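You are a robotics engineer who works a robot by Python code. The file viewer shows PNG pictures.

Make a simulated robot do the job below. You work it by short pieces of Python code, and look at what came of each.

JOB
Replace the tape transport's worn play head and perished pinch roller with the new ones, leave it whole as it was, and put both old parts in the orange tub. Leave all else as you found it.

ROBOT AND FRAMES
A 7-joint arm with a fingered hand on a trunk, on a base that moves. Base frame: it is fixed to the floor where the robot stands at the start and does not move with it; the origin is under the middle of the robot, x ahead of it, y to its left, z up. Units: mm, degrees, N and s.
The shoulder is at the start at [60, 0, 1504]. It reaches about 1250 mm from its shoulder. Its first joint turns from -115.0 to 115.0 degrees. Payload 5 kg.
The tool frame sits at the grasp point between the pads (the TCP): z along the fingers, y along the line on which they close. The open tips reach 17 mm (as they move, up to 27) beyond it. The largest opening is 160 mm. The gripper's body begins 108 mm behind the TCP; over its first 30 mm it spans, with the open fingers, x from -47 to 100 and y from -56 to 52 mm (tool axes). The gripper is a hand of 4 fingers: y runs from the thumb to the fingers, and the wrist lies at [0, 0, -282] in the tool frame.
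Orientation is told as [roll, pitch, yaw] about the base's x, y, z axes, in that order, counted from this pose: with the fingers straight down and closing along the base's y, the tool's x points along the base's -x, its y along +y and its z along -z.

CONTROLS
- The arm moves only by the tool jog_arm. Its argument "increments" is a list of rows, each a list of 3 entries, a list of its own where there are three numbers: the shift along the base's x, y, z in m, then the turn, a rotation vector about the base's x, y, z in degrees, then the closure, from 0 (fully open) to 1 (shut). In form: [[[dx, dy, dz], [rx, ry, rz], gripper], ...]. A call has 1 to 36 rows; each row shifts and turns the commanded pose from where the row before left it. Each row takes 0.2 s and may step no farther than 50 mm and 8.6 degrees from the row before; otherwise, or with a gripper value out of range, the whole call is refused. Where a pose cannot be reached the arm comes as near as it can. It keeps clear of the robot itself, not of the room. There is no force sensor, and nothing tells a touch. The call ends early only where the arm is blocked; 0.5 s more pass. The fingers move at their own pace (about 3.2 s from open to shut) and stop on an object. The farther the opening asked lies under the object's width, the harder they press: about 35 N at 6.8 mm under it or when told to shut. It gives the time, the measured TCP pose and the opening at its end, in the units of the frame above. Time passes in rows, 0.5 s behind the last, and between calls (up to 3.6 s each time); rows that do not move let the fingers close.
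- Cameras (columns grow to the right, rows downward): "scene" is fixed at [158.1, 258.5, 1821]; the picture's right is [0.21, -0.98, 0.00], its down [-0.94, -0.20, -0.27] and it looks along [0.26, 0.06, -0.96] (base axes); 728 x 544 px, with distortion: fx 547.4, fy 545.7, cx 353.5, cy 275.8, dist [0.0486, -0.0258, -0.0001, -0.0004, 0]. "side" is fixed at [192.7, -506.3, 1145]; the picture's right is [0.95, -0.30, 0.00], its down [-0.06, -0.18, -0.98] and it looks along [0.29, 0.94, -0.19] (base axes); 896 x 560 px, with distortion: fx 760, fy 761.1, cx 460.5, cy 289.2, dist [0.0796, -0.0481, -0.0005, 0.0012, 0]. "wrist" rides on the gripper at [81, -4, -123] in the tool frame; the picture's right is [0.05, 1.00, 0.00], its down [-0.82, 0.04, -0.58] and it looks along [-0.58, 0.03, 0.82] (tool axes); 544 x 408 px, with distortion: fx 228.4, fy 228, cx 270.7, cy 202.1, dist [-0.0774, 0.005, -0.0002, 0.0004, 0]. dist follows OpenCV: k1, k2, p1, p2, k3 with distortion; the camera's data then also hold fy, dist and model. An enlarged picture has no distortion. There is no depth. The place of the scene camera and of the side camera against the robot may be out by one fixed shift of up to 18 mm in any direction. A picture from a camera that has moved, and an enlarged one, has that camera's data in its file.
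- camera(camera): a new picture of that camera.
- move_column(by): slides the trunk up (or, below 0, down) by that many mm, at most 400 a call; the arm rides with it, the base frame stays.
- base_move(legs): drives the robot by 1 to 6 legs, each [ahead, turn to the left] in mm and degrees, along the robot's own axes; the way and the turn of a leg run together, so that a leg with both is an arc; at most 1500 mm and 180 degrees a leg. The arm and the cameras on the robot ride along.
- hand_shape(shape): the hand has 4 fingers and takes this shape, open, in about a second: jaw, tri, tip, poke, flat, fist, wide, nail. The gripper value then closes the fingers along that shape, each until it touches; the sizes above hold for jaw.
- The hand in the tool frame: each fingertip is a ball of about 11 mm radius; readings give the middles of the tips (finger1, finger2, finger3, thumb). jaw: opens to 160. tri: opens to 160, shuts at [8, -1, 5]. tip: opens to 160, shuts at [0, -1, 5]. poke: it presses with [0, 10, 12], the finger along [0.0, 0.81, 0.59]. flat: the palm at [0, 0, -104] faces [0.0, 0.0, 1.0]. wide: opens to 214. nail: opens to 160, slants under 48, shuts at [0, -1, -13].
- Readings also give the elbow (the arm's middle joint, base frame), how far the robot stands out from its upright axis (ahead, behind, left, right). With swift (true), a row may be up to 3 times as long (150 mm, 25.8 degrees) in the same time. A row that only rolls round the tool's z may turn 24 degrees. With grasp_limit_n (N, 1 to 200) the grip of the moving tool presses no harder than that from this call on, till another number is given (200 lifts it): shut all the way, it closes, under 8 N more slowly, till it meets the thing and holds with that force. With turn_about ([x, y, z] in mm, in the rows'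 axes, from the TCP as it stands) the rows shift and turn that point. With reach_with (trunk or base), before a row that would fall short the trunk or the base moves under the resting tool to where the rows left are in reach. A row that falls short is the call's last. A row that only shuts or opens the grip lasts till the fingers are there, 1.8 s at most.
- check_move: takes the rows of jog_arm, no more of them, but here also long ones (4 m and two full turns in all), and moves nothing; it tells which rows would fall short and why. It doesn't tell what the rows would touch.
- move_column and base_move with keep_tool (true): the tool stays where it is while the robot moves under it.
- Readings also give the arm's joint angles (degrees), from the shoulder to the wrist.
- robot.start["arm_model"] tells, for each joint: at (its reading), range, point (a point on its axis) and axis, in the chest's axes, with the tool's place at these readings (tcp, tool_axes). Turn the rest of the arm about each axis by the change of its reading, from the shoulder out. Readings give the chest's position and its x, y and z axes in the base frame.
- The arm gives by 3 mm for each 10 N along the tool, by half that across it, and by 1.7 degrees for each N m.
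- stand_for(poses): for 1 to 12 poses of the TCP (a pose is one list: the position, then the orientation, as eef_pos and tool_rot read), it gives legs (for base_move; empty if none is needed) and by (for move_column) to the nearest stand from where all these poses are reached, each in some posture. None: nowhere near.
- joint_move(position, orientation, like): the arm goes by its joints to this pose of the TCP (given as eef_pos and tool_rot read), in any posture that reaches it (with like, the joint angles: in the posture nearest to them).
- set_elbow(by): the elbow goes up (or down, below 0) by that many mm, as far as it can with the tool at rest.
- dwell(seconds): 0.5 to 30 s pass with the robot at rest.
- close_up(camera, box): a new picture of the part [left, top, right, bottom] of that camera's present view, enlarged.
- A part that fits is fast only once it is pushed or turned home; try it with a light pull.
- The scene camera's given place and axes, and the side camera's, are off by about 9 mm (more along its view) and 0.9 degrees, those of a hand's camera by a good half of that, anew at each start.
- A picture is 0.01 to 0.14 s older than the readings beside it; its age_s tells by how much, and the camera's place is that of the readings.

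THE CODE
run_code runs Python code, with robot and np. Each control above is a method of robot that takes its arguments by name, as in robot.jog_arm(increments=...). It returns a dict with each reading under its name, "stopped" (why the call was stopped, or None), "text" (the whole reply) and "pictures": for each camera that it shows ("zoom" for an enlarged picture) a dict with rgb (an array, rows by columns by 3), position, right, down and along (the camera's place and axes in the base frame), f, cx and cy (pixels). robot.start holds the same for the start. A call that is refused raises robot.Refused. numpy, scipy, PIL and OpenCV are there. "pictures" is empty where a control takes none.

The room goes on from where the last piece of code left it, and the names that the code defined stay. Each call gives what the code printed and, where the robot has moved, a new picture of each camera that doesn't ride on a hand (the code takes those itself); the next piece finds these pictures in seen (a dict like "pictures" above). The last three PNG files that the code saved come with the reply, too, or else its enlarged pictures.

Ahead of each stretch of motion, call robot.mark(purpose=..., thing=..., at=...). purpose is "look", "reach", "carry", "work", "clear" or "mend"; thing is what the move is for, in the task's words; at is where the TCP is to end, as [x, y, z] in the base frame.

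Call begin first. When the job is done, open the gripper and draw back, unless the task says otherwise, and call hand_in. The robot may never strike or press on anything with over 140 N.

Request:
begin()

```text
The code runs in /workdir/runs/start0.
t: 0.0
eef_pos: [609.8, -54.3, 1075.9]
tool_rot: [0.2, 0.0, 0.0]
finger_gap: 160.3
shape: jaw
fingertips: [[30.3, 90.0, 7.0], [0.2, 90.2, 6.9], [-30.7, 90.7, 7.1], [0.2, -91.8, 4.5]]
joint angles: [13.3, 49.8, 9.1, 117.7, -28.6, 14.6, -69.6]
elbow: [460.5, -85.5, 1791.5]
trunk travel left (down, up): [-859.0, 131.0]
robot x, y, heading: [1.9, 1.4, 0.0]
stands out: [672.0, 310.0, 429.0, 350.0]
chest position: [-0.4, -0.4, 1503.5]
chest axes: [[1.0, 0.0, -0.0001], [0.0, 1.0, 0.0], [0.0001, 0.0, 1.0]]
at 0 s; pictures: scene, side
```

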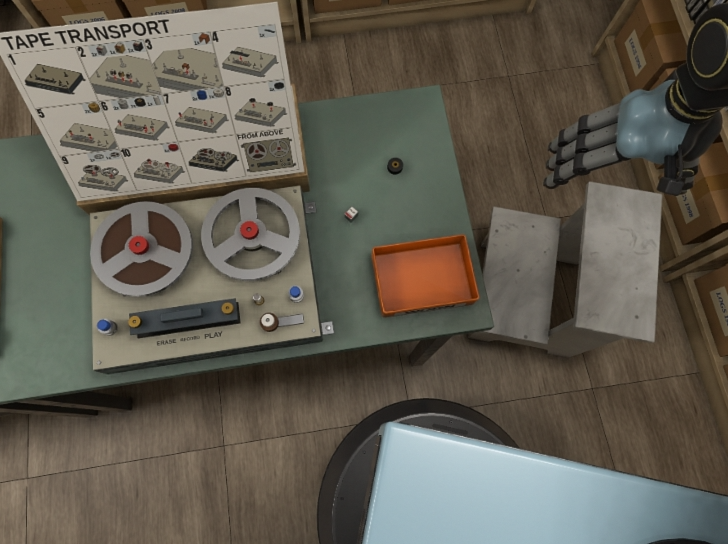

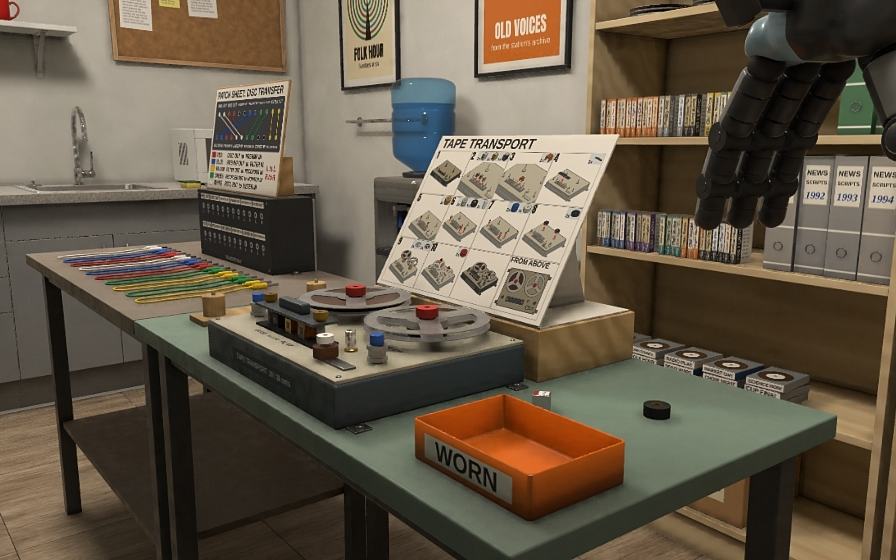

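```python
from PIL import Image
import cv2
print(robot.start.keys())
print(robot.start['arm_model'])
def save(p,name): Image.fromarray(p['rgb']).save(name)
r=robot.close_up(camera='scene',box=[0,0,320,210]); save(r['pictures']['zoom'],'a.png'); print(r['pictures']['zoom']['rgb'].shape)
r=robot.close_up(camera='scene',box=[70,180,350,390]); save(r['pictures']['zoom'],'b.png')
r=robot.close_up(camera='side',box=[190,260,450,440]); save(r['pictures']['zoom'],'c.png')
print({k:v for k,v in r['pictures']['zoom'].items() if k!='rgb'})
```

```text
dict_keys(['stopped', 'text', 't', 'eef_pos', 'tool_rot', 'finger_gap', 'shape', 'fingertips', 'joint angles', 'elbow', 'trunk travel left (down, up)', 'robot x, y, heading', 'stands out', 'chest position', 'chest axes', 'pictures', 'arm_model'])
{'at': [13.34, 49.79, 9.15, 117.69, -28.55, 14.58, -69.63], 'range': [[-112.0, 112.0], [-18.0, 155.0], [-147.0, 147.0], [2.0, 147.0], [-164.0, 164.0], [-115.0, 115.0], [-172.0, 172.0]], 'point': [[59.9, -0.1, -99.9], [59.9, -0.1, 0.1], [171.1, -26.5, 96.8], [459.2, -87.7, 289.8], [535.6, -81.2, 156.7], [609.7, -53.4, -146.5], [609.7, -53.4, -216.5]], 'axis': [[0.0001, 0.0, -1.0], [0.2308, 0.973, 0.0001], [0.743, -0.1763, 0.6456], [0.128, 0.9843, 0.1215], [0.2363, 0.0887, -0.9676], [-0.348, 0.9375, 0.001], [0.0003, 0.0012, -1.0]], 'slides': [False, False, False, False, False, False, False], 'tcp': [609.8, -53.1, -428.3], 'tool_axes': [[-1.0, 0.0, -0.0003], [0.0, 1.0, 0.0012], [0.0003, 0.0012, -1.0]]}
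(543, 728, 3)
{'position': array([ 192.7, -506.3, 1145. ]), 'right': array([ 0.9539, -0.3002,  0.    ]), 'down': array([-0.0574, -0.1823, -0.9816]), 'along': array([ 0.2946,  0.9363, -0.1911]), 'f': 2387.1, 'cx': 885.7, 'cy': 91.6, 'age_s': 0.022}
at 0 s; pictures: a.png, b.png, c.png
```

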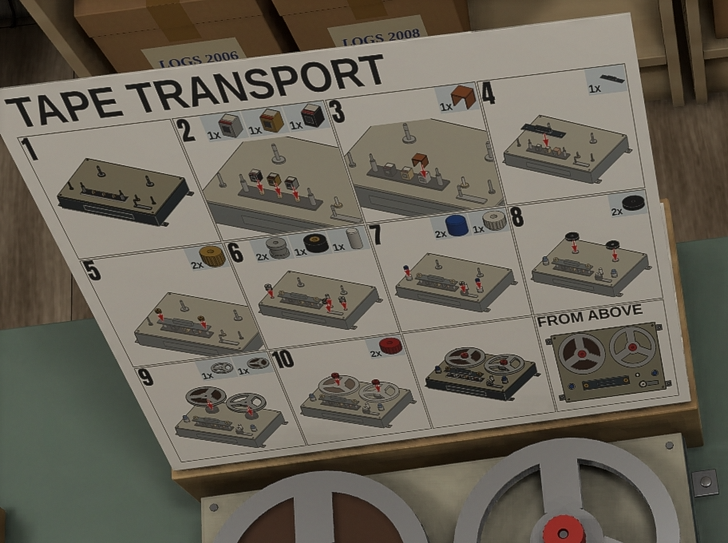

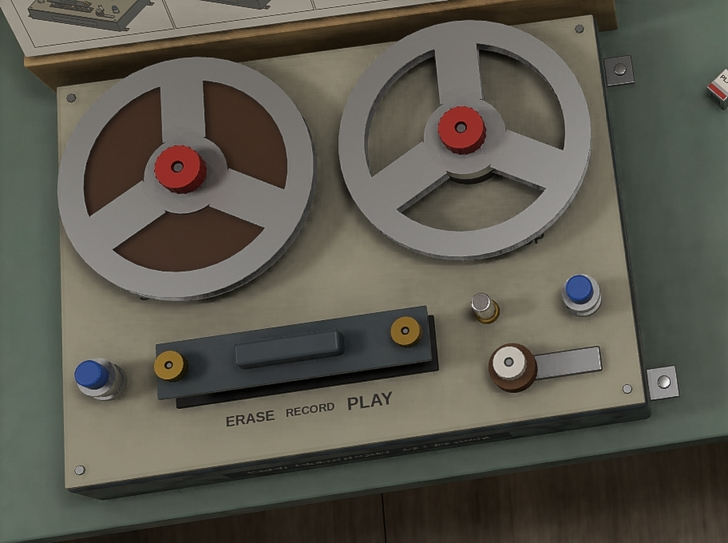

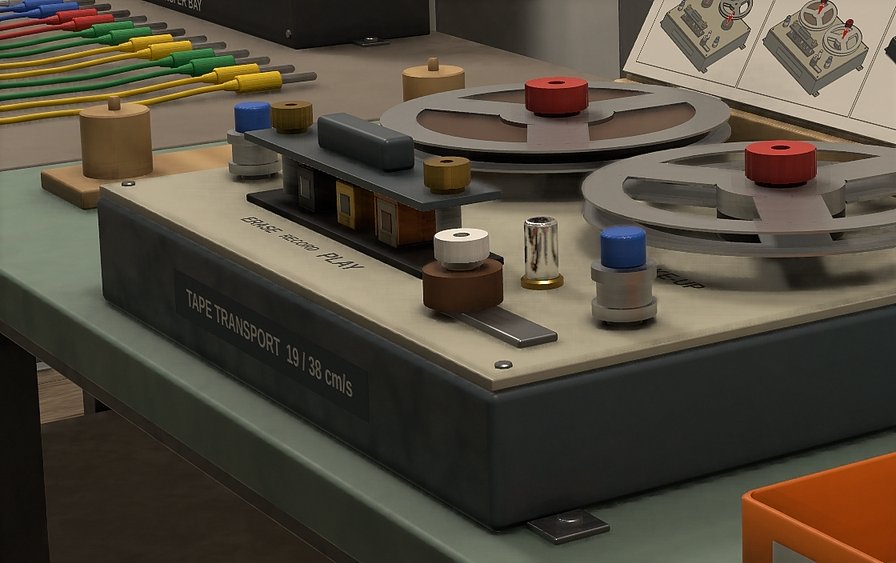

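```python
r=robot.close_up(camera='scene',box=[70,35,190,115]); save(r['pictures']['zoom'],'a.png')
r=robot.close_up(camera='scene',box=[170,20,290,110]); save(r['pictures']['zoom'],'b.png')
r=robot.close_up(camera='scene',box=[40,90,160,170]); save(r['pictures']['zoom'],'c.png')
```

```text
at 0 s; pictures: a.png, b.png, c.png
```

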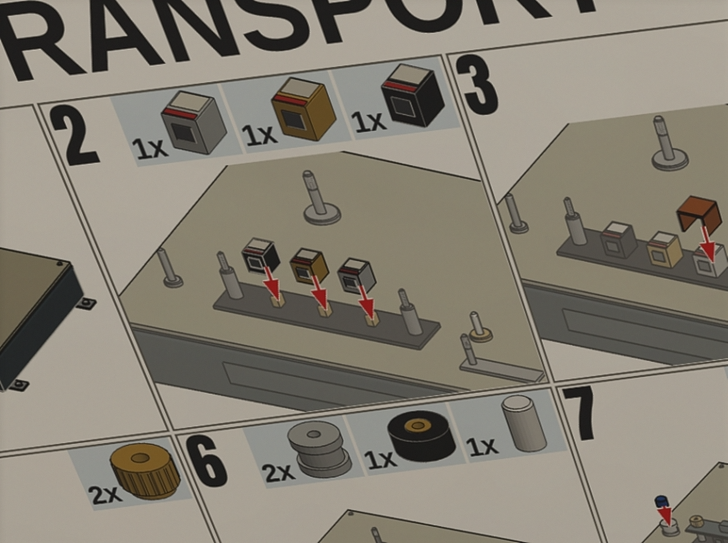

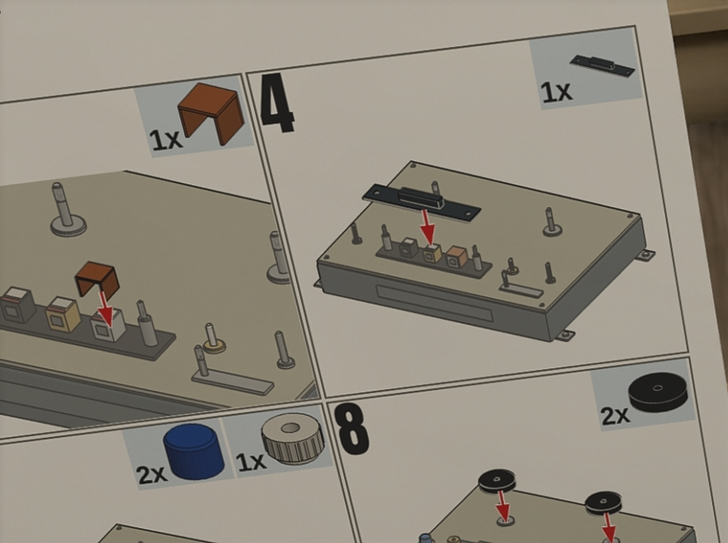

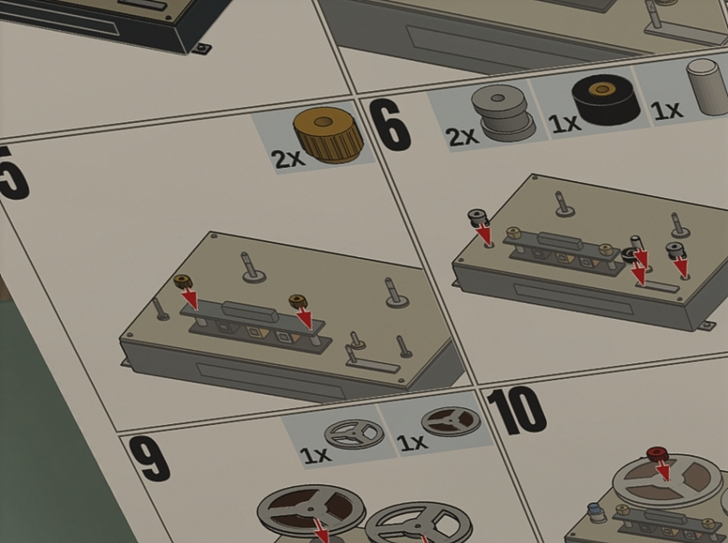

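```python
r=robot.close_up(camera='scene',box=[140,75,260,165]); save(r['pictures']['zoom'],'a.png')
r=robot.close_up(camera='scene',box=[200,115,310,190]); save(r['pictures']['zoom'],'b.png')
r=robot.close_up(camera='scene',box=[315,140,425,230]); save(r['pictures']['zoom'],'c.png')
```

```text
at 0 s; pictures: a.png, b.png, c.png
```

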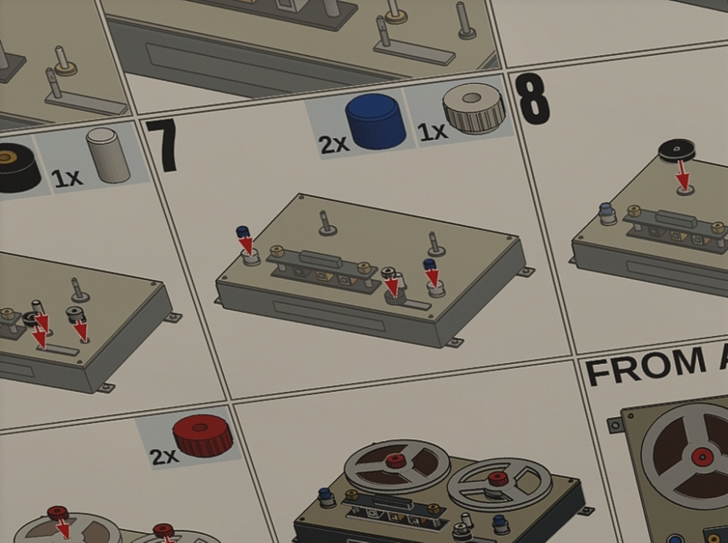

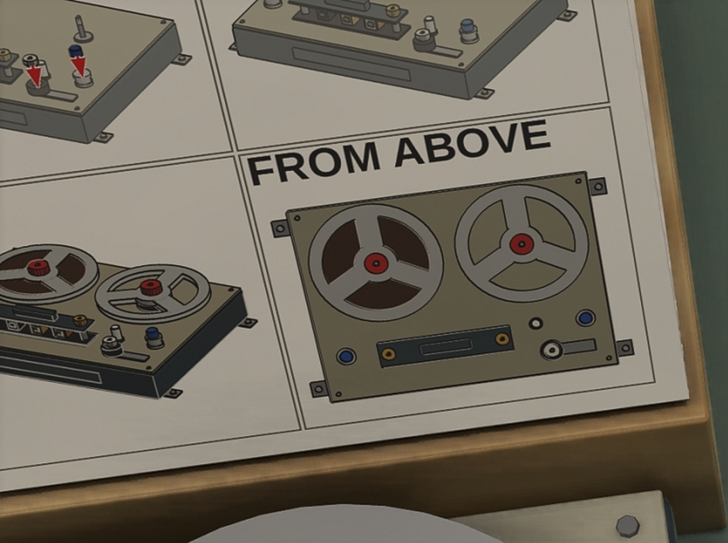

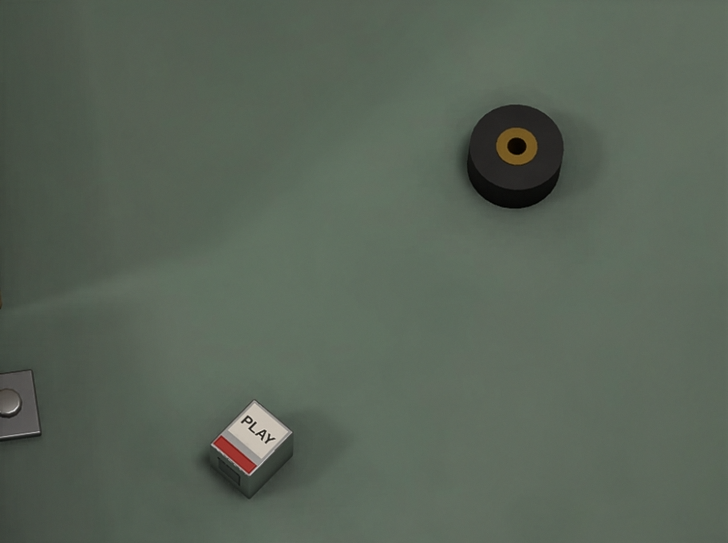

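```python
r=robot.close_up(camera='side',box=[245,280,395,375]); save(r['pictures']['zoom'],'a.png')
r=robot.close_up(camera='side',box=[520,360,690,450]); save(r['pictures']['zoom'],'b.png')
r=robot.close_up(camera='side',box=[440,135,610,240]); save(r['pictures']['zoom'],'c.png')
```

```text
at 0 s; pictures: a.png, b.png, c.png
```

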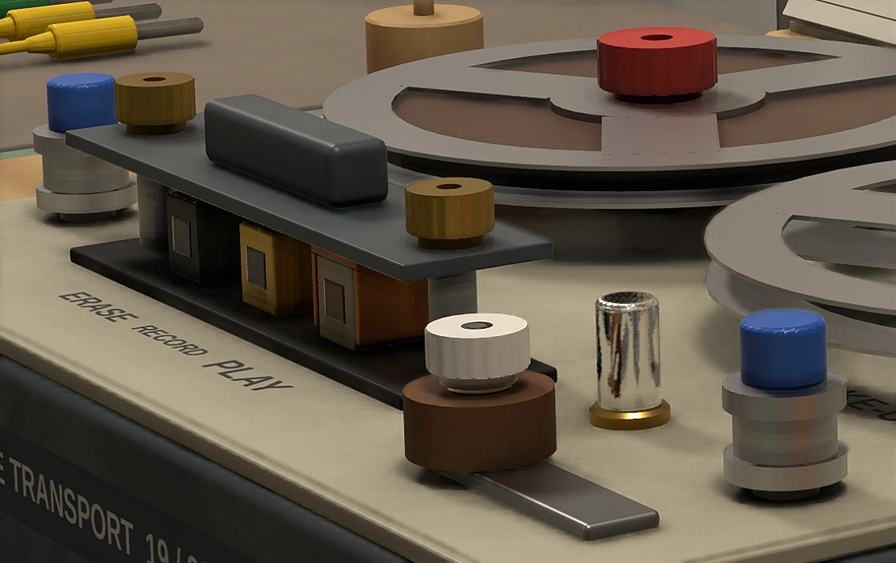

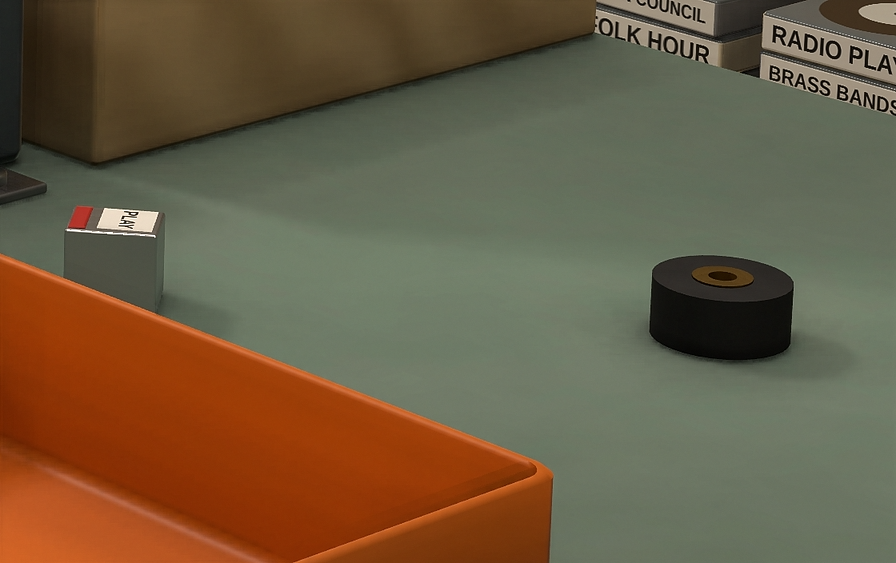

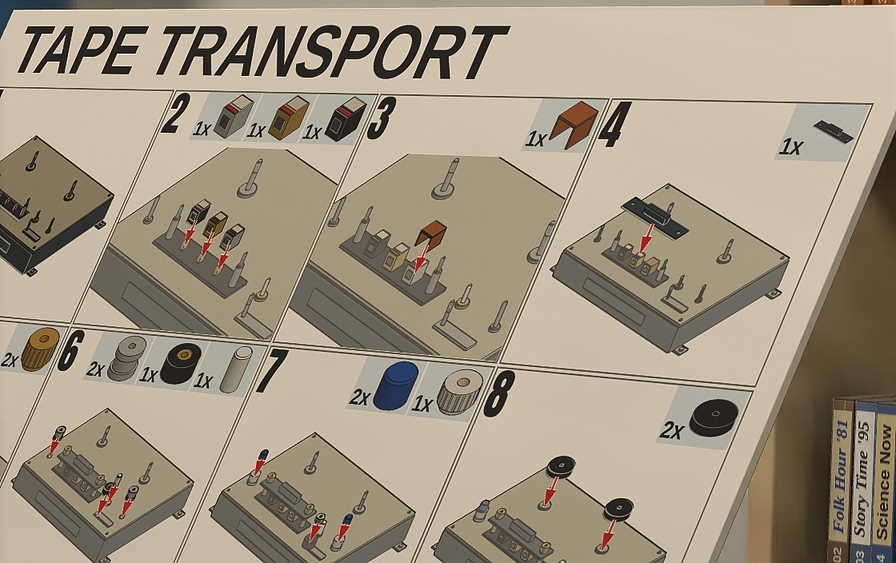

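```python
r=robot.camera(camera='wrist'); p=r['pictures']['wrist']; 
Image.fromarray(p['rgb']).resize((1088,816),Image.LANCZOS).save('a.png')
print({k:v for k,v in p.items() if k!='rgb'})
print(r['text'])
for c in ['scene','side']:
    print({k:v for k,v in robot.start['pictures'][c].items() if k!='rgb'})
r=robot.close_up(camera='scene',box=[95,65,150,100]); save(r['pictures']['zoom'],'b.png')
print({k:v for k,v in r['pictures']['zoom'].items() if k!='rgb'})
r=robot.close_up(camera='side',box=[455,155,560,205]); save(r['pictures']['zoom'],'c.png')
```

```text
{'position': array([ 528.6,  -57.1, 1198.4]), 'right': array([-5.290e-02,  9.986e-01,  6.000e-04]), 'down': array([0.8158, 0.0428, 0.5767]), 'along': array([ 0.5759,  0.031 , -0.817 ]), 'f': 228.4, 'cx': 270.7, 'cy': 202.1, 'fy': 228.0, 'dist': array([-0.0774,  0.005 , -0.0002,  0.0004,  0.    ]), 'model': 'radial', 'age_s': 0.045}
taken
{'position': array([ 158.1,  258.5, 1821. ]), 'right': array([ 0.2102, -0.9777,  0.    ]), 'down': array([-0.9422, -0.2026, -0.2669]), 'along': array([ 0.261 ,  0.0561, -0.9637]), 'f': 547.4, 'cx': 353.5, 'cy': 275.8, 'fy': 545.7, 'dist': array([ 0.0486, -0.0258, -0.0001, -0.0004,  0.    ]), 'model': 'radial', 'age_s': 0.036}
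{'position': array([ 192.7, -506.3, 1145. ]), 'right': array([ 0.9539, -0.3002,  0.    ]), 'down': array([-0.0574, -0.1823, -0.9816]), 'along': array([ 0.2946,  0.9363, -0.1911]), 'f': 760.0, 'cx': 460.5, 'cy': 289.2, 'fy': 761.1, 'dist': array([ 0.0796, -0.0481, -0.0005,  0.0012,  0.    ]), 'model': 'radial', 'age_s': 0.022}
{'position': array([ 158.1,  258.5, 1821. ]), 'right': array([ 0.2102, -0.9777,  0.    ]), 'down': array([-0.9422, -0.2026, -0.2669]), 'along': array([ 0.261 ,  0.0561, -0.9637]), 'f': 7381.3, 'cx': 3438.7, 'cy': 2853.4, 'age_s': 0.036}
at 0 s; pictures: a.png, b.png, c.png
```

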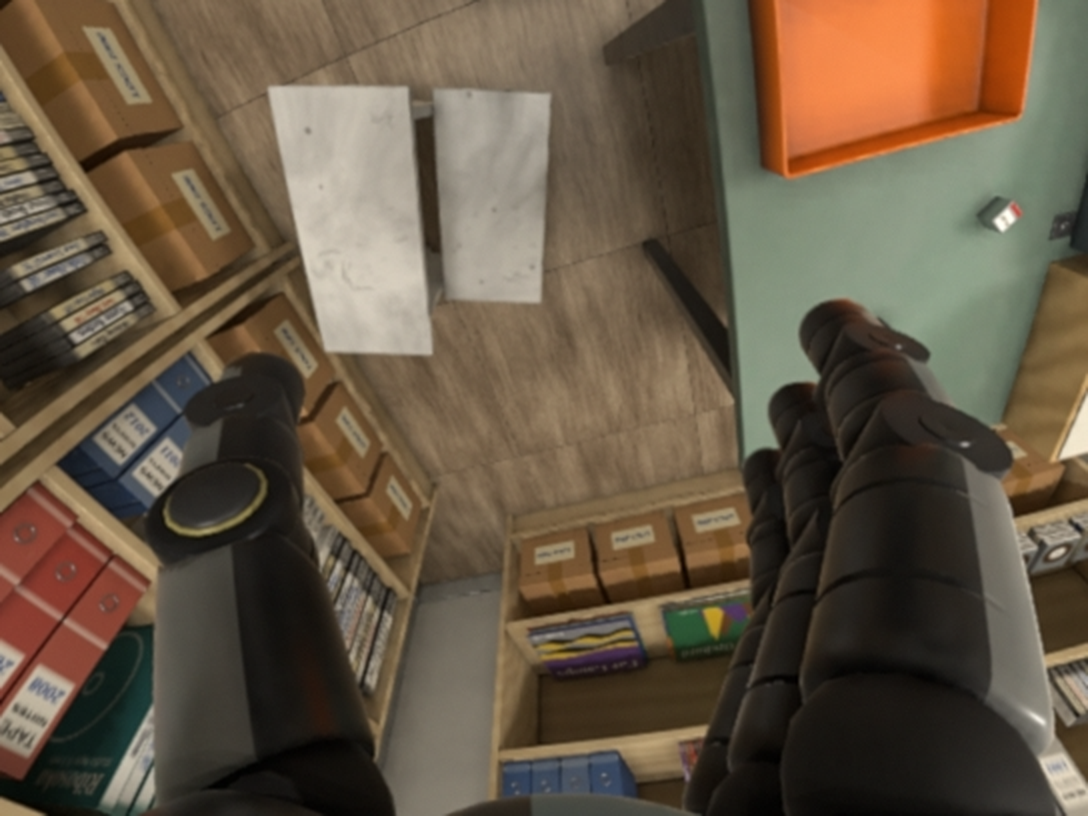

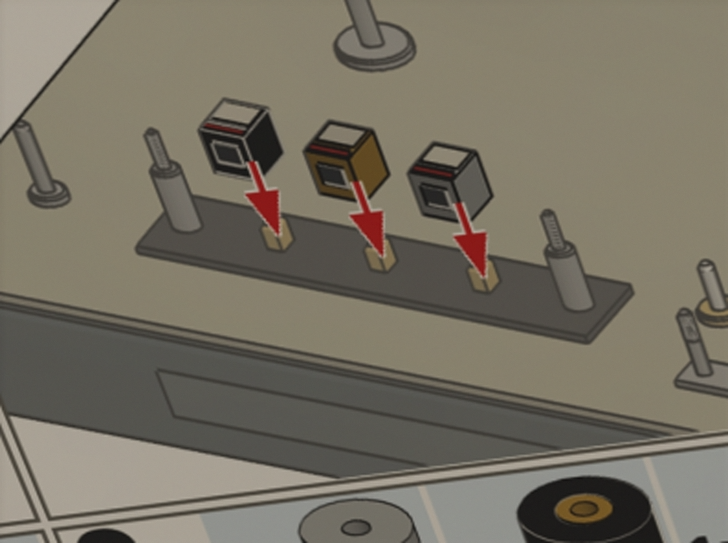

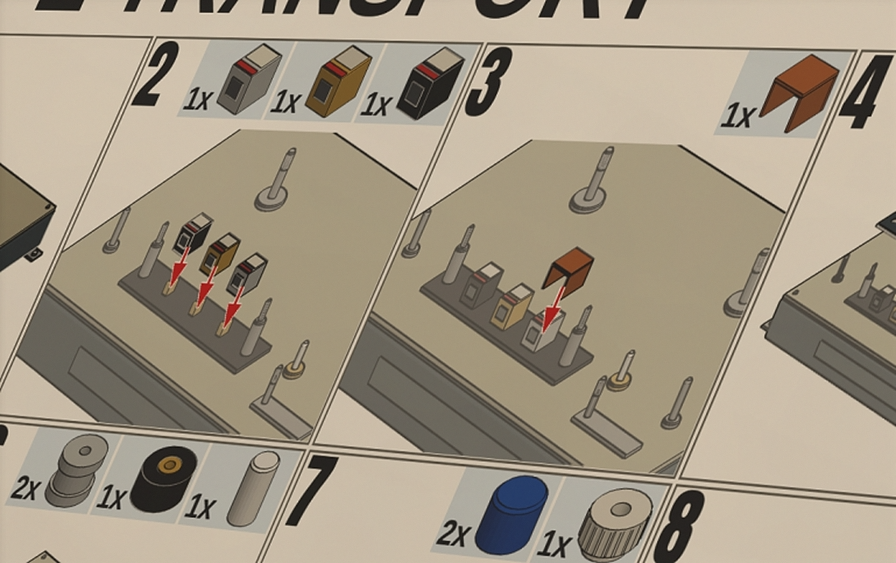

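```python
import pickle
from scipy.spatial.transform import Rotation as Rot
PICS={}
def zoom(cam,box,name,fn=None):
    r=robot.close_up(camera=cam,box=[float(b) for b in box]); p=dict(r['pictures']['zoom']); p['cam']=cam
    p['pose']=(np.array(STATE['eef_pos']),np.array(STATE['tool_rot']))
    PICS[name]=p
    if fn: save(p,fn)
    return p
STATE=robot.start
def ray(p,u,v):
    if 'dist' in p:
        K=np.array([[p['f'],0,p['cx']],[0,p['fy'],p['cy']],[0,0,1]])
        x,y=cv2.undistortPoints(np.array([[[u,v]]],float),K,np.array(p['dist']))[0,0]
    else:
        x=(u-p['cx'])/p['f']; y=(v-p['cy'])/p['f']
    d=p['along']+x*p['right']+y*p['down']
    return np.array(p['position'],float),d/np.linalg.norm(d)
def tri(*rs):
    A=np.zeros((3,3));b=np.zeros(3)
    for o,d in rs:
        M=np.eye(3)-np.outer(d,d);A+=M;b+=M@o
    X=np.linalg.solve(A,b)
    return X,[float(np.linalg.norm((np.eye(3)-np.outer(d,d))@(X-o))) for o,d in rs]
def onz(r,z):
    o,d=r; return o+d*(z-o[2])/d[2]
zoom('scene',[90,270,211,360.5],'s1','a.png')
zoom('scene',[210,265,331,355.5],'s2','b.png')
zoom('side',[245,280,395,374],'d1','c.png')
```

```text
at 0 s; pictures: a.png, b.png, c.png
```

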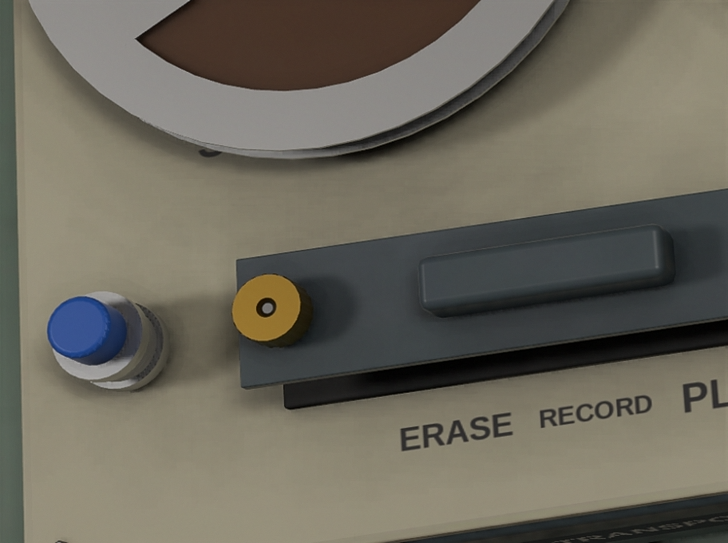

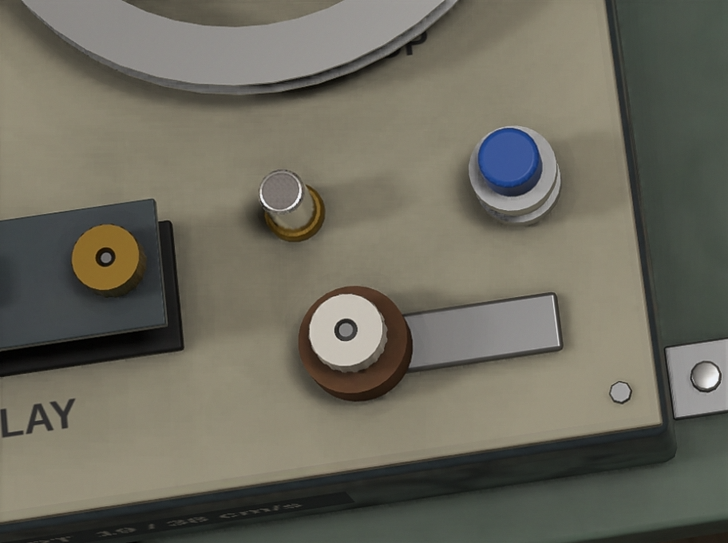

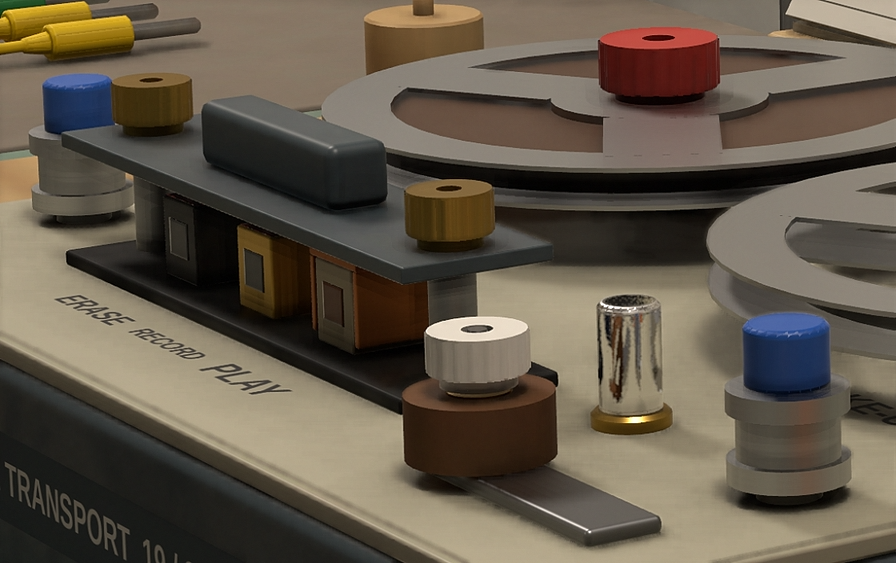

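```python
P=PICS
pts={'nutL':(('s1',266.5,307.5),('d1',151.5,80)),
'nutR':(('s2',105.5,257.5),('d1',449.5,188)),
'nutW':(('s2',346,329.5),('d1',477,328.5)),
'cap':(('s2',281.5,190),('d1',629,301)),
'blueR':(('s2',508,157),('d1',786,321)),
'blueL':(('s1',78,327),('d1',77,80)),
'covFR':(('s2',166,326),('d1',404,270)),
'covBR':(('s2',155,199),('d1',551,246)),
'covFL':(('s1',241,386),('d1',61,135)),
'armFR':(('s2',562,348),('d1',588,533)),
'armBR':(('s2',556,294),('d1',661,518)),
'baseFL':(('s1',285,407),('d1',66,254)),
}
for k,v in pts.items():
    X,e=tri(*[ray(P[n],a,b) for n,a,b in v]); print(k,X.round(1),np.round(e,1))
zoom('scene',[315,140,436,230.5],'s3','a.png')
zoom('side',[525,365,675,459],'d2','b.png')
zoom('wrist',[440,60,544,138],'w0','c.png')
```

```text
nutL [253.2 649.6 919.8] [4.3 4.3]
nutR [308.2 506.1 918.8] [5.2 5.2]
nutW [304.8 437.8 903.4] [5.2 5.2]
cap [341.5 466.9 899.4] [5.5 5.5]
blueR [363.4 403.6 908.4] [6. 6.]
blueL [237.6 703.6 910.5] [4.2 4.2]
covFR [295.1 487.7 905.1] [5.5 5.5]
covBR [329.8 500.5 905.1] [5.1 5.1]
covFL [231.3 655.6 906. ] [3.9 3.9]
armFR [317.9 380.2 873.9] [5.7 5.7]
armBR [333.4 385.6 874. ] [5.9 5.9]
baseFL [230.7 654.4 875.6] [4.1 4.1]
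at 0 s; pictures: a.png, b.png, c.png
```

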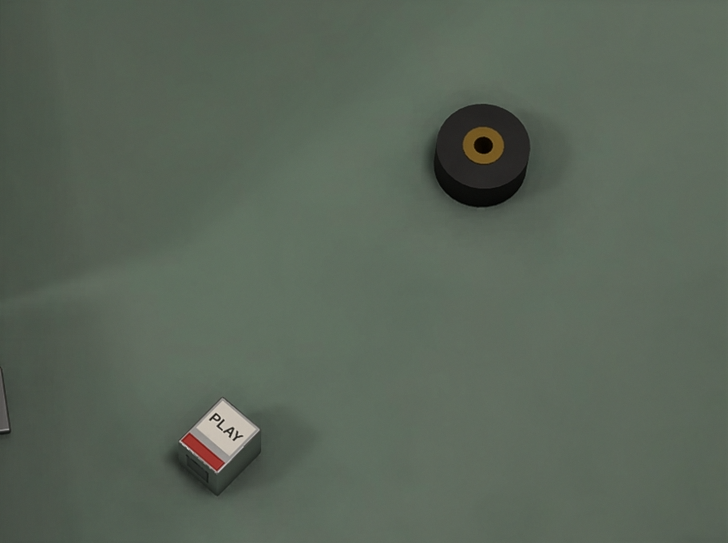

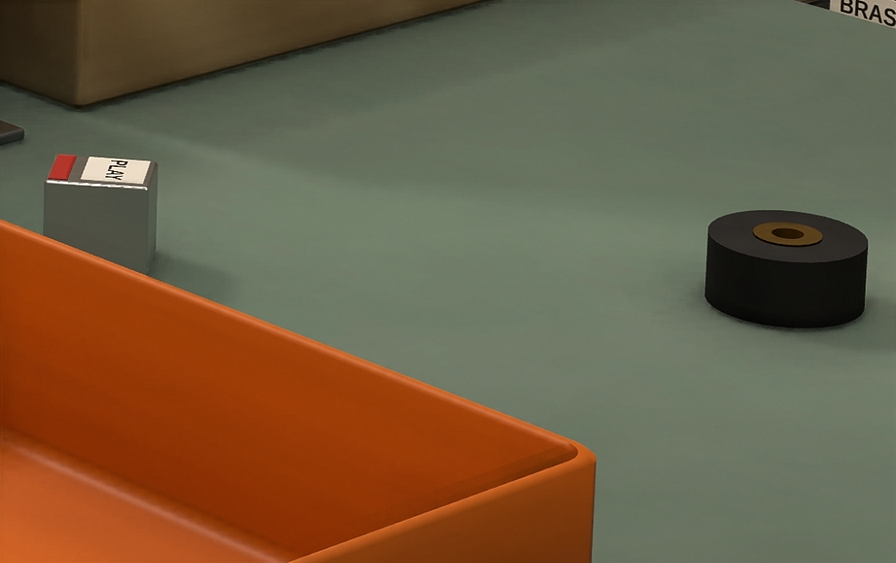

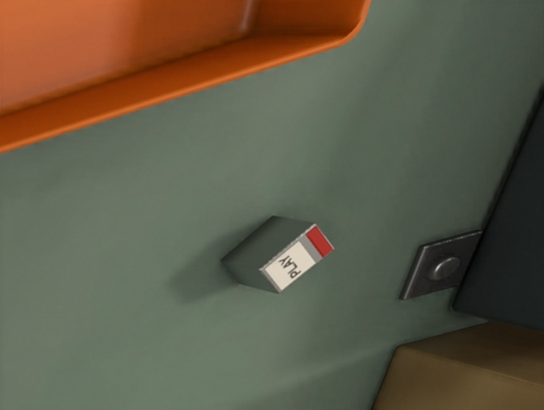

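```python
for c in ['scene','side']:
    p=dict(robot.start['pictures'][c]); p['cam']=c; PICS[c+'0']=p
pts={'boardTR':(('scene0',277,3),('side0',617,135)),
'boardBR':(('scene0',303,171),('side0',540,326)),
'tubFR':(('scene0',479,301),('side0',529,479)),
'tubBR':(('scene0',465,235),('side0',624,441)),
'tubBL':(('scene0',371,246),('side0',504,394)),
'tubFL':(('scene0',378,316),('side0',415,417)),
'tabBR':(('scene0',439,85),('side0',836,417)),
'roller':(('s3',483,145),('d2',787.5,233)),
'headFR':(('s3',217,475),('d2',46,181)),
'headBR':(('s3',260,428),('d2',148,188)),
'headBL':(('s3',223,398),('d2',156,162)),
'headFL':(('s3',179,442),('d2',57,155)),
'redR':(('scene0',248.5,229.5),('side0',427,308)),
'redL':(('scene0',138.5,244.5),('side0',355.5,286.5)),
}
for k,v in pts.items():
    X,e=tri(*[ray(P[n],a,b) for n,a,b in v]); print(k,X.round(1),np.round(e,1))
zoom('scene',[530,110,651,200.5],'s4','a.png')
zoom('side',[680,150,830,244],'d3','b.png')
zoom('scene',[280,180,401,270.5],'s5','c.png')
```

```text
boardTR [ 733.   492.1 1147.7] [8.6 8.6]
boardBR [598.9 445.2 889.2] [9.3 9.3]
tubFR [431.6  79.7 848.7] [8.9 8.9]
tubBR [550.9 124.3 852.1] [8.7 8.7]
tubBL [491.  293.6 851.9] [6.8 6.8]
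tubFL [368.4 254.  850.7] [11.9 11.9]
tabBR [896.5 223.5 802.8] [11.4 11.4]
roller [683.7 280.  822.5] [10. 10.]
headFR [546.2 343.  828.3] [8.7 8.7]
headBR [565.  332.7 828.2] [8.6 8.6]
headBL [572.8 346.5 828.5] [8.8 8.8]
headFL [554.7 357.4 828.5] [8.7 8.7]
redR [455.5 509.  912.2] [7. 7.]
redL [386.  686.8 915.3] [5.6 5.6]
at 0 s; pictures: a.png, b.png, c.png
```

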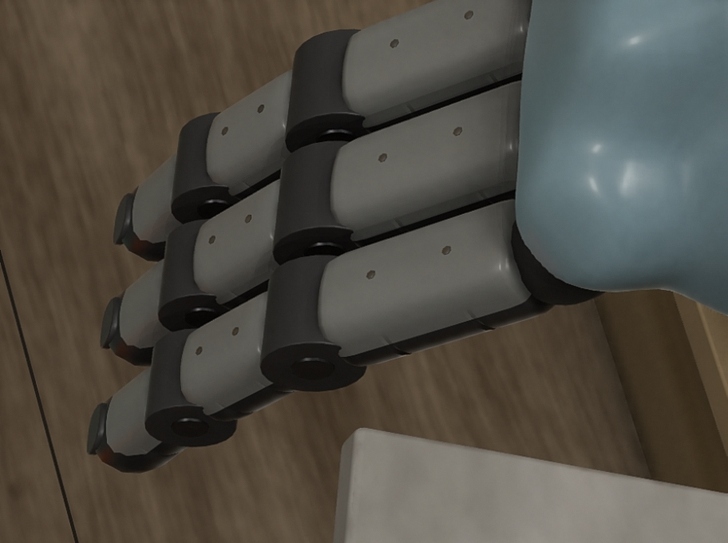

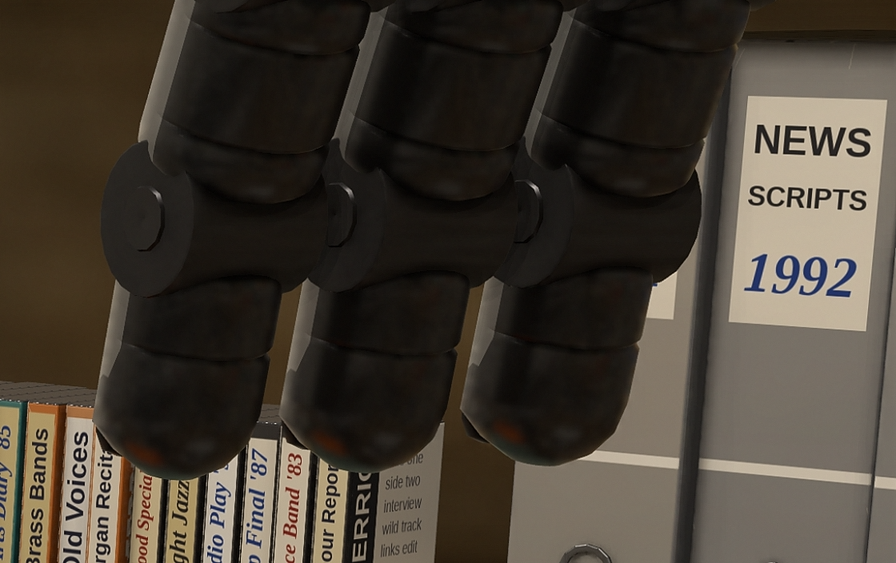

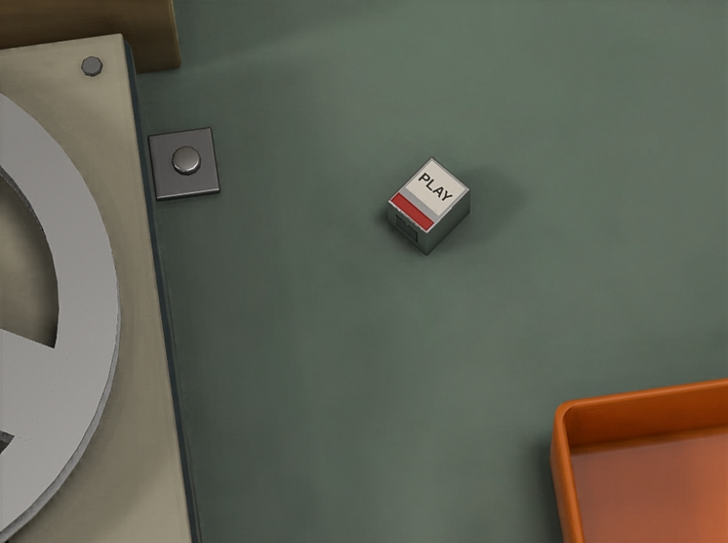

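```python
zoom('wrist',[80,160,170.7,228],'w0t','a.png')
zoom('wrist',[360,140,480,250],'w0f','b.png')
zoom('wrist',[360,0,544,138],'w0s','c.png')
for n in ['w0t','w0f','w0s','w0']:
    print({k:v for k,v in P[n].items() if k!='rgb'},P[n]['rgb'].shape)
```

```text
{'position': array([ 528.6,  -57.1, 1198.4]), 'right': array([-5.290e-02,  9.986e-01,  6.000e-04]), 'down': array([0.8158, 0.0428, 0.5767]), 'along': array([ 0.5759,  0.031 , -0.817 ]), 'f': 1221.9, 'cx': 1087.3, 'cy': 251.0, 'age_s': 0.045, 'cam': 'wrist', 'pose': (array([ 609.8,  -54.3, 1075.9]), array([0.2, 0. , 0. ]))} (410, 544, 3)
{'position': array([ 528.6,  -57.1, 1198.4]), 'right': array([-5.290e-02,  9.986e-01,  6.000e-04]), 'down': array([0.8158, 0.0428, 0.5767]), 'along': array([ 0.5759,  0.031 , -0.817 ]), 'f': 785.4, 'cx': -272.7, 'cy': 231.1, 'age_s': 0.045, 'cam': 'wrist', 'pose': (array([ 609.8,  -54.3, 1075.9]), array([0.2, 0. , 0. ]))} (410, 544, 3)
{'position': array([ 528.6,  -57.1, 1198.4]), 'right': array([-5.290e-02,  9.986e-01,  6.000e-04]), 'down': array([0.8158, 0.0428, 0.5767]), 'along': array([ 0.5759,  0.031 , -0.817 ]), 'f': 488.2, 'cx': -194.3, 'cy': 548.1, 'age_s': 0.045, 'cam': 'wrist', 'pose': (array([ 609.8,  -54.3, 1075.9]), array([0.2, 0. , 0. ]))} (410, 544, 3)
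{'position': array([ 528.6,  -57.1, 1198.4]), 'right': array([-5.290e-02,  9.986e-01,  6.000e-04]), 'down': array([0.8158, 0.0428, 0.5767]), 'along': array([ 0.5759,  0.031 , -0.817 ]), 'f': 831.0, 'cx': -648.7, 'cy': 638.3, 'age_s': 0.045, 'cam': 'wrist', 'pose': (array([ 609.8,  -54.3, 1075.9]), array([0.2, 0. , 0. ]))} (410, 544, 3)
at 0 s; pictures: a.png, b.png, c.png
```

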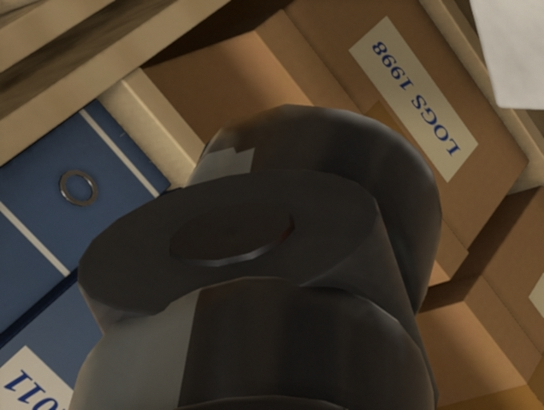

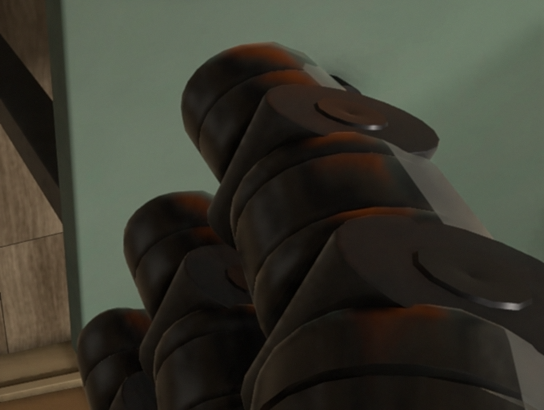

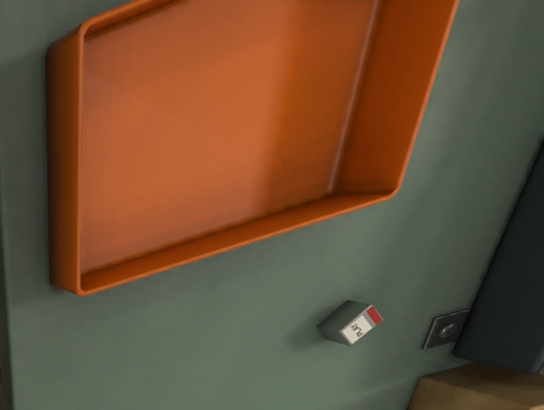

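```python
from scipy.optimize import least_squares
R0=np.diag([-1.,1.,-1.])
def Rtool(rpy): return Rot.from_euler('xyz',rpy,degrees=True).as_matrix()@R0
CAL={'scene':np.zeros(6),'side':np.zeros(6),'wrist':np.zeros(6)}
def campose(p,cal=None,dp=None):
    c=(cal or CAL)[p['cam']]
    Rm=np.array([p['right'],p['down'],p['along']]).T
    U,_,Vt=np.linalg.svd(Rm); Rm=U@Vt
    o=np.array(p['position'],float)+Rm@c[:3]; Rm=Rm@Rot.from_rotvec(np.radians(c[3:])).as_matrix()
    if dp is not None:
        Q=Rot.from_rotvec(np.radians(dp[3:])).as_matrix(); t=p['pose'][0]
        o=t+Q@(o-t)+dp[:3]; Rm=Q@Rm
    return o,Rm
def norm_uv(p,u,v):
    if 'dist' in p:
        K=np.array([[p['f'],0,p['cx']],[0,p['fy'],p['cy']],[0,0,1]])
        return cv2.undistortPointsIter(np.array([[[u,v]]],float),K,np.array(p['dist']),None,None,(3,50,1e-9))[0,0]
    return np.array([(u-p['cx'])/p['f'],(v-p['cy'])/p['f']])
DP={}
def pkey(p): return tuple(np.round(p['position'],1))+tuple(np.round(p['right'],3))
def cray(n,u,v):
    p=P[n];o,Rm=campose(p,None,DP.get(pkey(p))); d=Rm@np.r_[norm_uv(p,u,v),1]; return o,d/np.linalg.norm(d)
def proj(n,X):
    p=P[n] if isinstance(n,str) else n
    o,Rm=campose(p,None,DP.get(pkey(p))); q=Rm.T@(np.array(X,float)-o); x,y=q[:2]/q[2]
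    if 'dist' in p:
        k1,k2,p1,p2,k3=p['dist']; r2=x*x+y*y; s=1+k1*r2+k2*r2*r2
        x,y=x*s+2*p1*x*y+p2*(r2+2*x*x), y*s+p1*(r2+2*y*y)+2*p2*x*y
        return np.array([p['f']*x+p['cx'],p['fy']*y+p['cy']])
    return np.array([p['f']*x+p['cx'],p['f']*y+p['cy']])
OBS=[];KNOWN={};PT={};SAMEZ=[]
def ob(pt,*l,s=1.2):
    for n,u,v in l: OBS.append((pt,n,u,v,s))
def BA(verbose=True):
    names=sorted(set(o[0] for o in OBS))
    names=[n for n in names if n in KNOWN or len([o for o in OBS if o[0]==n])>1]
    obs=[o for o in OBS if o[0] in names]
    keys=sorted(set(pkey(P[o[1]]) for o in obs if P[o[1]]['cam']=='wrist'))
    x0=[CAL['scene'],CAL['side'],CAL['wrist']]+[DP.get(k,np.zeros(6)) for k in keys]
    for n in names:
        x0.append(KNOWN[n][0] if n in KNOWN else PT[n] if n in PT else tri(*[cray(*o[1:4]) for o in obs if o[0]==n])[0])
    x0=np.concatenate(x0); off=18+6*len(keys)
    uv=[norm_uv(P[o[1]],o[2],o[3]) for o in obs]
    pn=sorted(set(o[1] for o in obs))
    def f(x,det=False):
        cal={'scene':x[:6],'side':x[6:12],'wrist':x[12:18]}
        dp={k:x[18+6*i:24+6*i] for i,k in enumerate(keys)}
        X={n:x[off+3*i:off+3*i+3] for i,n in enumerate(names)}
        cp={}; cc={}
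        for n in pn:
            k=pkey(P[n])
            if k not in cc: cc[k]=campose(P[n],cal,dp.get(k))
            cp[n]=cc[k]
        res=[]
        for o,w in zip(obs,uv):
            c,Rm=cp[o[1]]; q=Rm.T@(X[o[0]]-c); res.append((q[:2]/q[2]-w)*P[o[1]]['f']/o[4])
        if det: return cal,dp,X,res
        res+= [x[:3]/12,x[3:6]/.7,x[6:9]/12,x[9:12]/.7,x[12:15]/4,x[15:18]/.4]
        res+=[np.r_[d[:3]/.35,d[3:]/.1] for d in dp.values()]
        res+=[(X[n]-KNOWN[n][0])/KNOWN[n][1] for n in names if n in KNOWN]
        for grp,s in SAMEZ:
            z=np.array([X[n][2] for n in grp if n in X]); 
            if len(z)>1: res.append((z-z.mean())/s)
        return np.concatenate(res)
    s=least_squares(f,x0,loss='soft_l1',f_scale=2.5,x_scale='jac',max_nfev=40)
    cal,dp,X,res=f(s.x,True); CAL.update(cal); DP.update(dp); PT.update(X)
    sd=np.sqrt(np.diag(np.linalg.inv(s.jac.T@s.jac)))
    if verbose:
        for i,k in enumerate(cal): print(k,cal[k].round(2),sd[6*i:6*i+6].round(2))
        for i,n in enumerate(names): print(n,X[n].round(1),sd[off+3*i:off+3*i+3].round(1))
    print('cost',round(s.cost,1),'n',len(obs),'big:',[(o[0],o[1],r.round(1).tolist()) for o,r in zip(obs,res) if np.linalg.norm(r)>3])
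ob('nutL',('s1',266.5,307.5),('d1',151.5,80))
ob('nutR',('s2',105.5,257.5),('d1',449.5,188))
ob('nutW',('s2',346,329.5),('d1',477,328.5))
ob('cap',('s2',281.5,190),('d1',629,301),s=2)
ob('blueR',('s2',508,157),('d1',786,321),s=2)
ob('covFR',('s2',166,326),('d1',404,270),s=2)
ob('covBR',('s2',155,199),('d1',551,246),s=2)
ob('covFL',('s1',241,386),('d1',61,135),s=2)
ob('roller',('s3',483,145),('d2',787.5,233))
ob('headFR',('s3',217,475),('d2',45,181),('w0',315,224),s=2)
ob('headBR',('s3',260,428),('d2',148,189),('w0',259,269),s=2)
ob('headBL',('s3',223,398),('d2',157,162),('w0',280,293),s=2)
ob('headFL',('s3',179,442),('d2',57,155),('w0',334,249),s=2)
ob('brk',('s5',186,159),('w0',445,267),s=2)
ob('tubBR',('scene0',465,235.5),('side0',624,441),s=1.5); ob('tubBR',('w0s',80,293),s=4)
ob('tubBL',('scene0',371.5,246),('side0',504,394),s=1.5); ob('tubBL',('w0s',396,197),s=4)
ob('boardTR',('scene0',277,3),('side0',617,135),s=1.5)
ob('tabBR',('scene0',439,85),('side0',836,417),s=1.5)
Rt=Rtool(STATE['tool_rot']); e=np.array([609.6,-53.8,1075.6])
for i,(t,a,b,c) in enumerate(zip([[30,90.5,7],[0,90.5,7],[-30,90.5,7]],[(182,400),(364,393),(545,388)],[(132,433),(146,326),(158,222)],[(258,113),(185,247),(128,355)])):
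    KNOWN['f%d'%i]=(e+Rt@np.array(t),0.7); ob('f%d'%i,('d3',*a),('s4',*b),('w0f',*c),s=7)
SAMEZ+= [(['nutL','nutR'],.2),(['covFR','covBR','covFL'],.3),(['headFR','headBR','headBL','headFL'],.2)]
BA()
```

```text
scene [ 2.63 -6.29 -3.32  0.28  0.41 -0.01] [6.61 6.04 8.6  0.35 0.4  0.34]
side [ 0.35 10.98  7.65 -0.1   0.17  0.1 ] [4.59 3.89 6.46 0.25 0.33 0.3 ]
wrist [-2.43 -6.59 -0.92  0.27  0.17 -0.15] [1.79 1.44 2.8  0.35 0.26 0.31]
blueR [372.4 399.6 897.7] [3.2 4.4 2.3]
boardTR [ 746.8  494.  1137.8] [4.2 5.5 3. ]
brk [570.8 424.2 804.1] [2.7 4.8 3.3]
cap [350.6 463.8 888.2] [3.5 5.1 2.4]
covBR [339.1 497.9 893.6] [3.8 5.5 2.5]
covFL [240.6 655.2 893.5] [5.  7.5 2.6]
covFR [304.4 484.8 893.6] [3.9 5.4 2.5]
f0 [ 579.7   36.9 1069.1] [0.6 0.6 0.6]
f1 [ 609.6   36.7 1069. ] [0.6 0.6 0.6]
f2 [ 639.7   36.6 1068.8] [0.6 0.6 0.6]
headBL [582.7 342.3 819.2] [2.3 3.9 2.9]
headBR [574.3 327.8 819.2] [2.2 3.7 2.9]
headFL [564.5 353.1 819.2] [2.3 4.  2.9]
headFR [555.7 338.4 819.2] [2.2 3.9 2.9]
nutL [262.6 649.5 907.1] [4.8 7.3 2.5]
nutR [317.5 503.7 907.1] [3.9 5.6 2.4]
nutW [313.7 434.1 892.3] [3.7 4.9 2.4]
roller [693.7 275.7 814.1] [2.3 3.3 3.1]
tabBR [908.1 219.9 794.7] [5.1 4.5 4.6]
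tubBL [498.7 286.9 843.2] [2.5 4.1 3.2]
tubBR [558.  118.2 845.1] [2.1 2.8 3.1]
cost 7.6 n 51 big: []
at 0 s; pictures: none, as the robot has not moved
```

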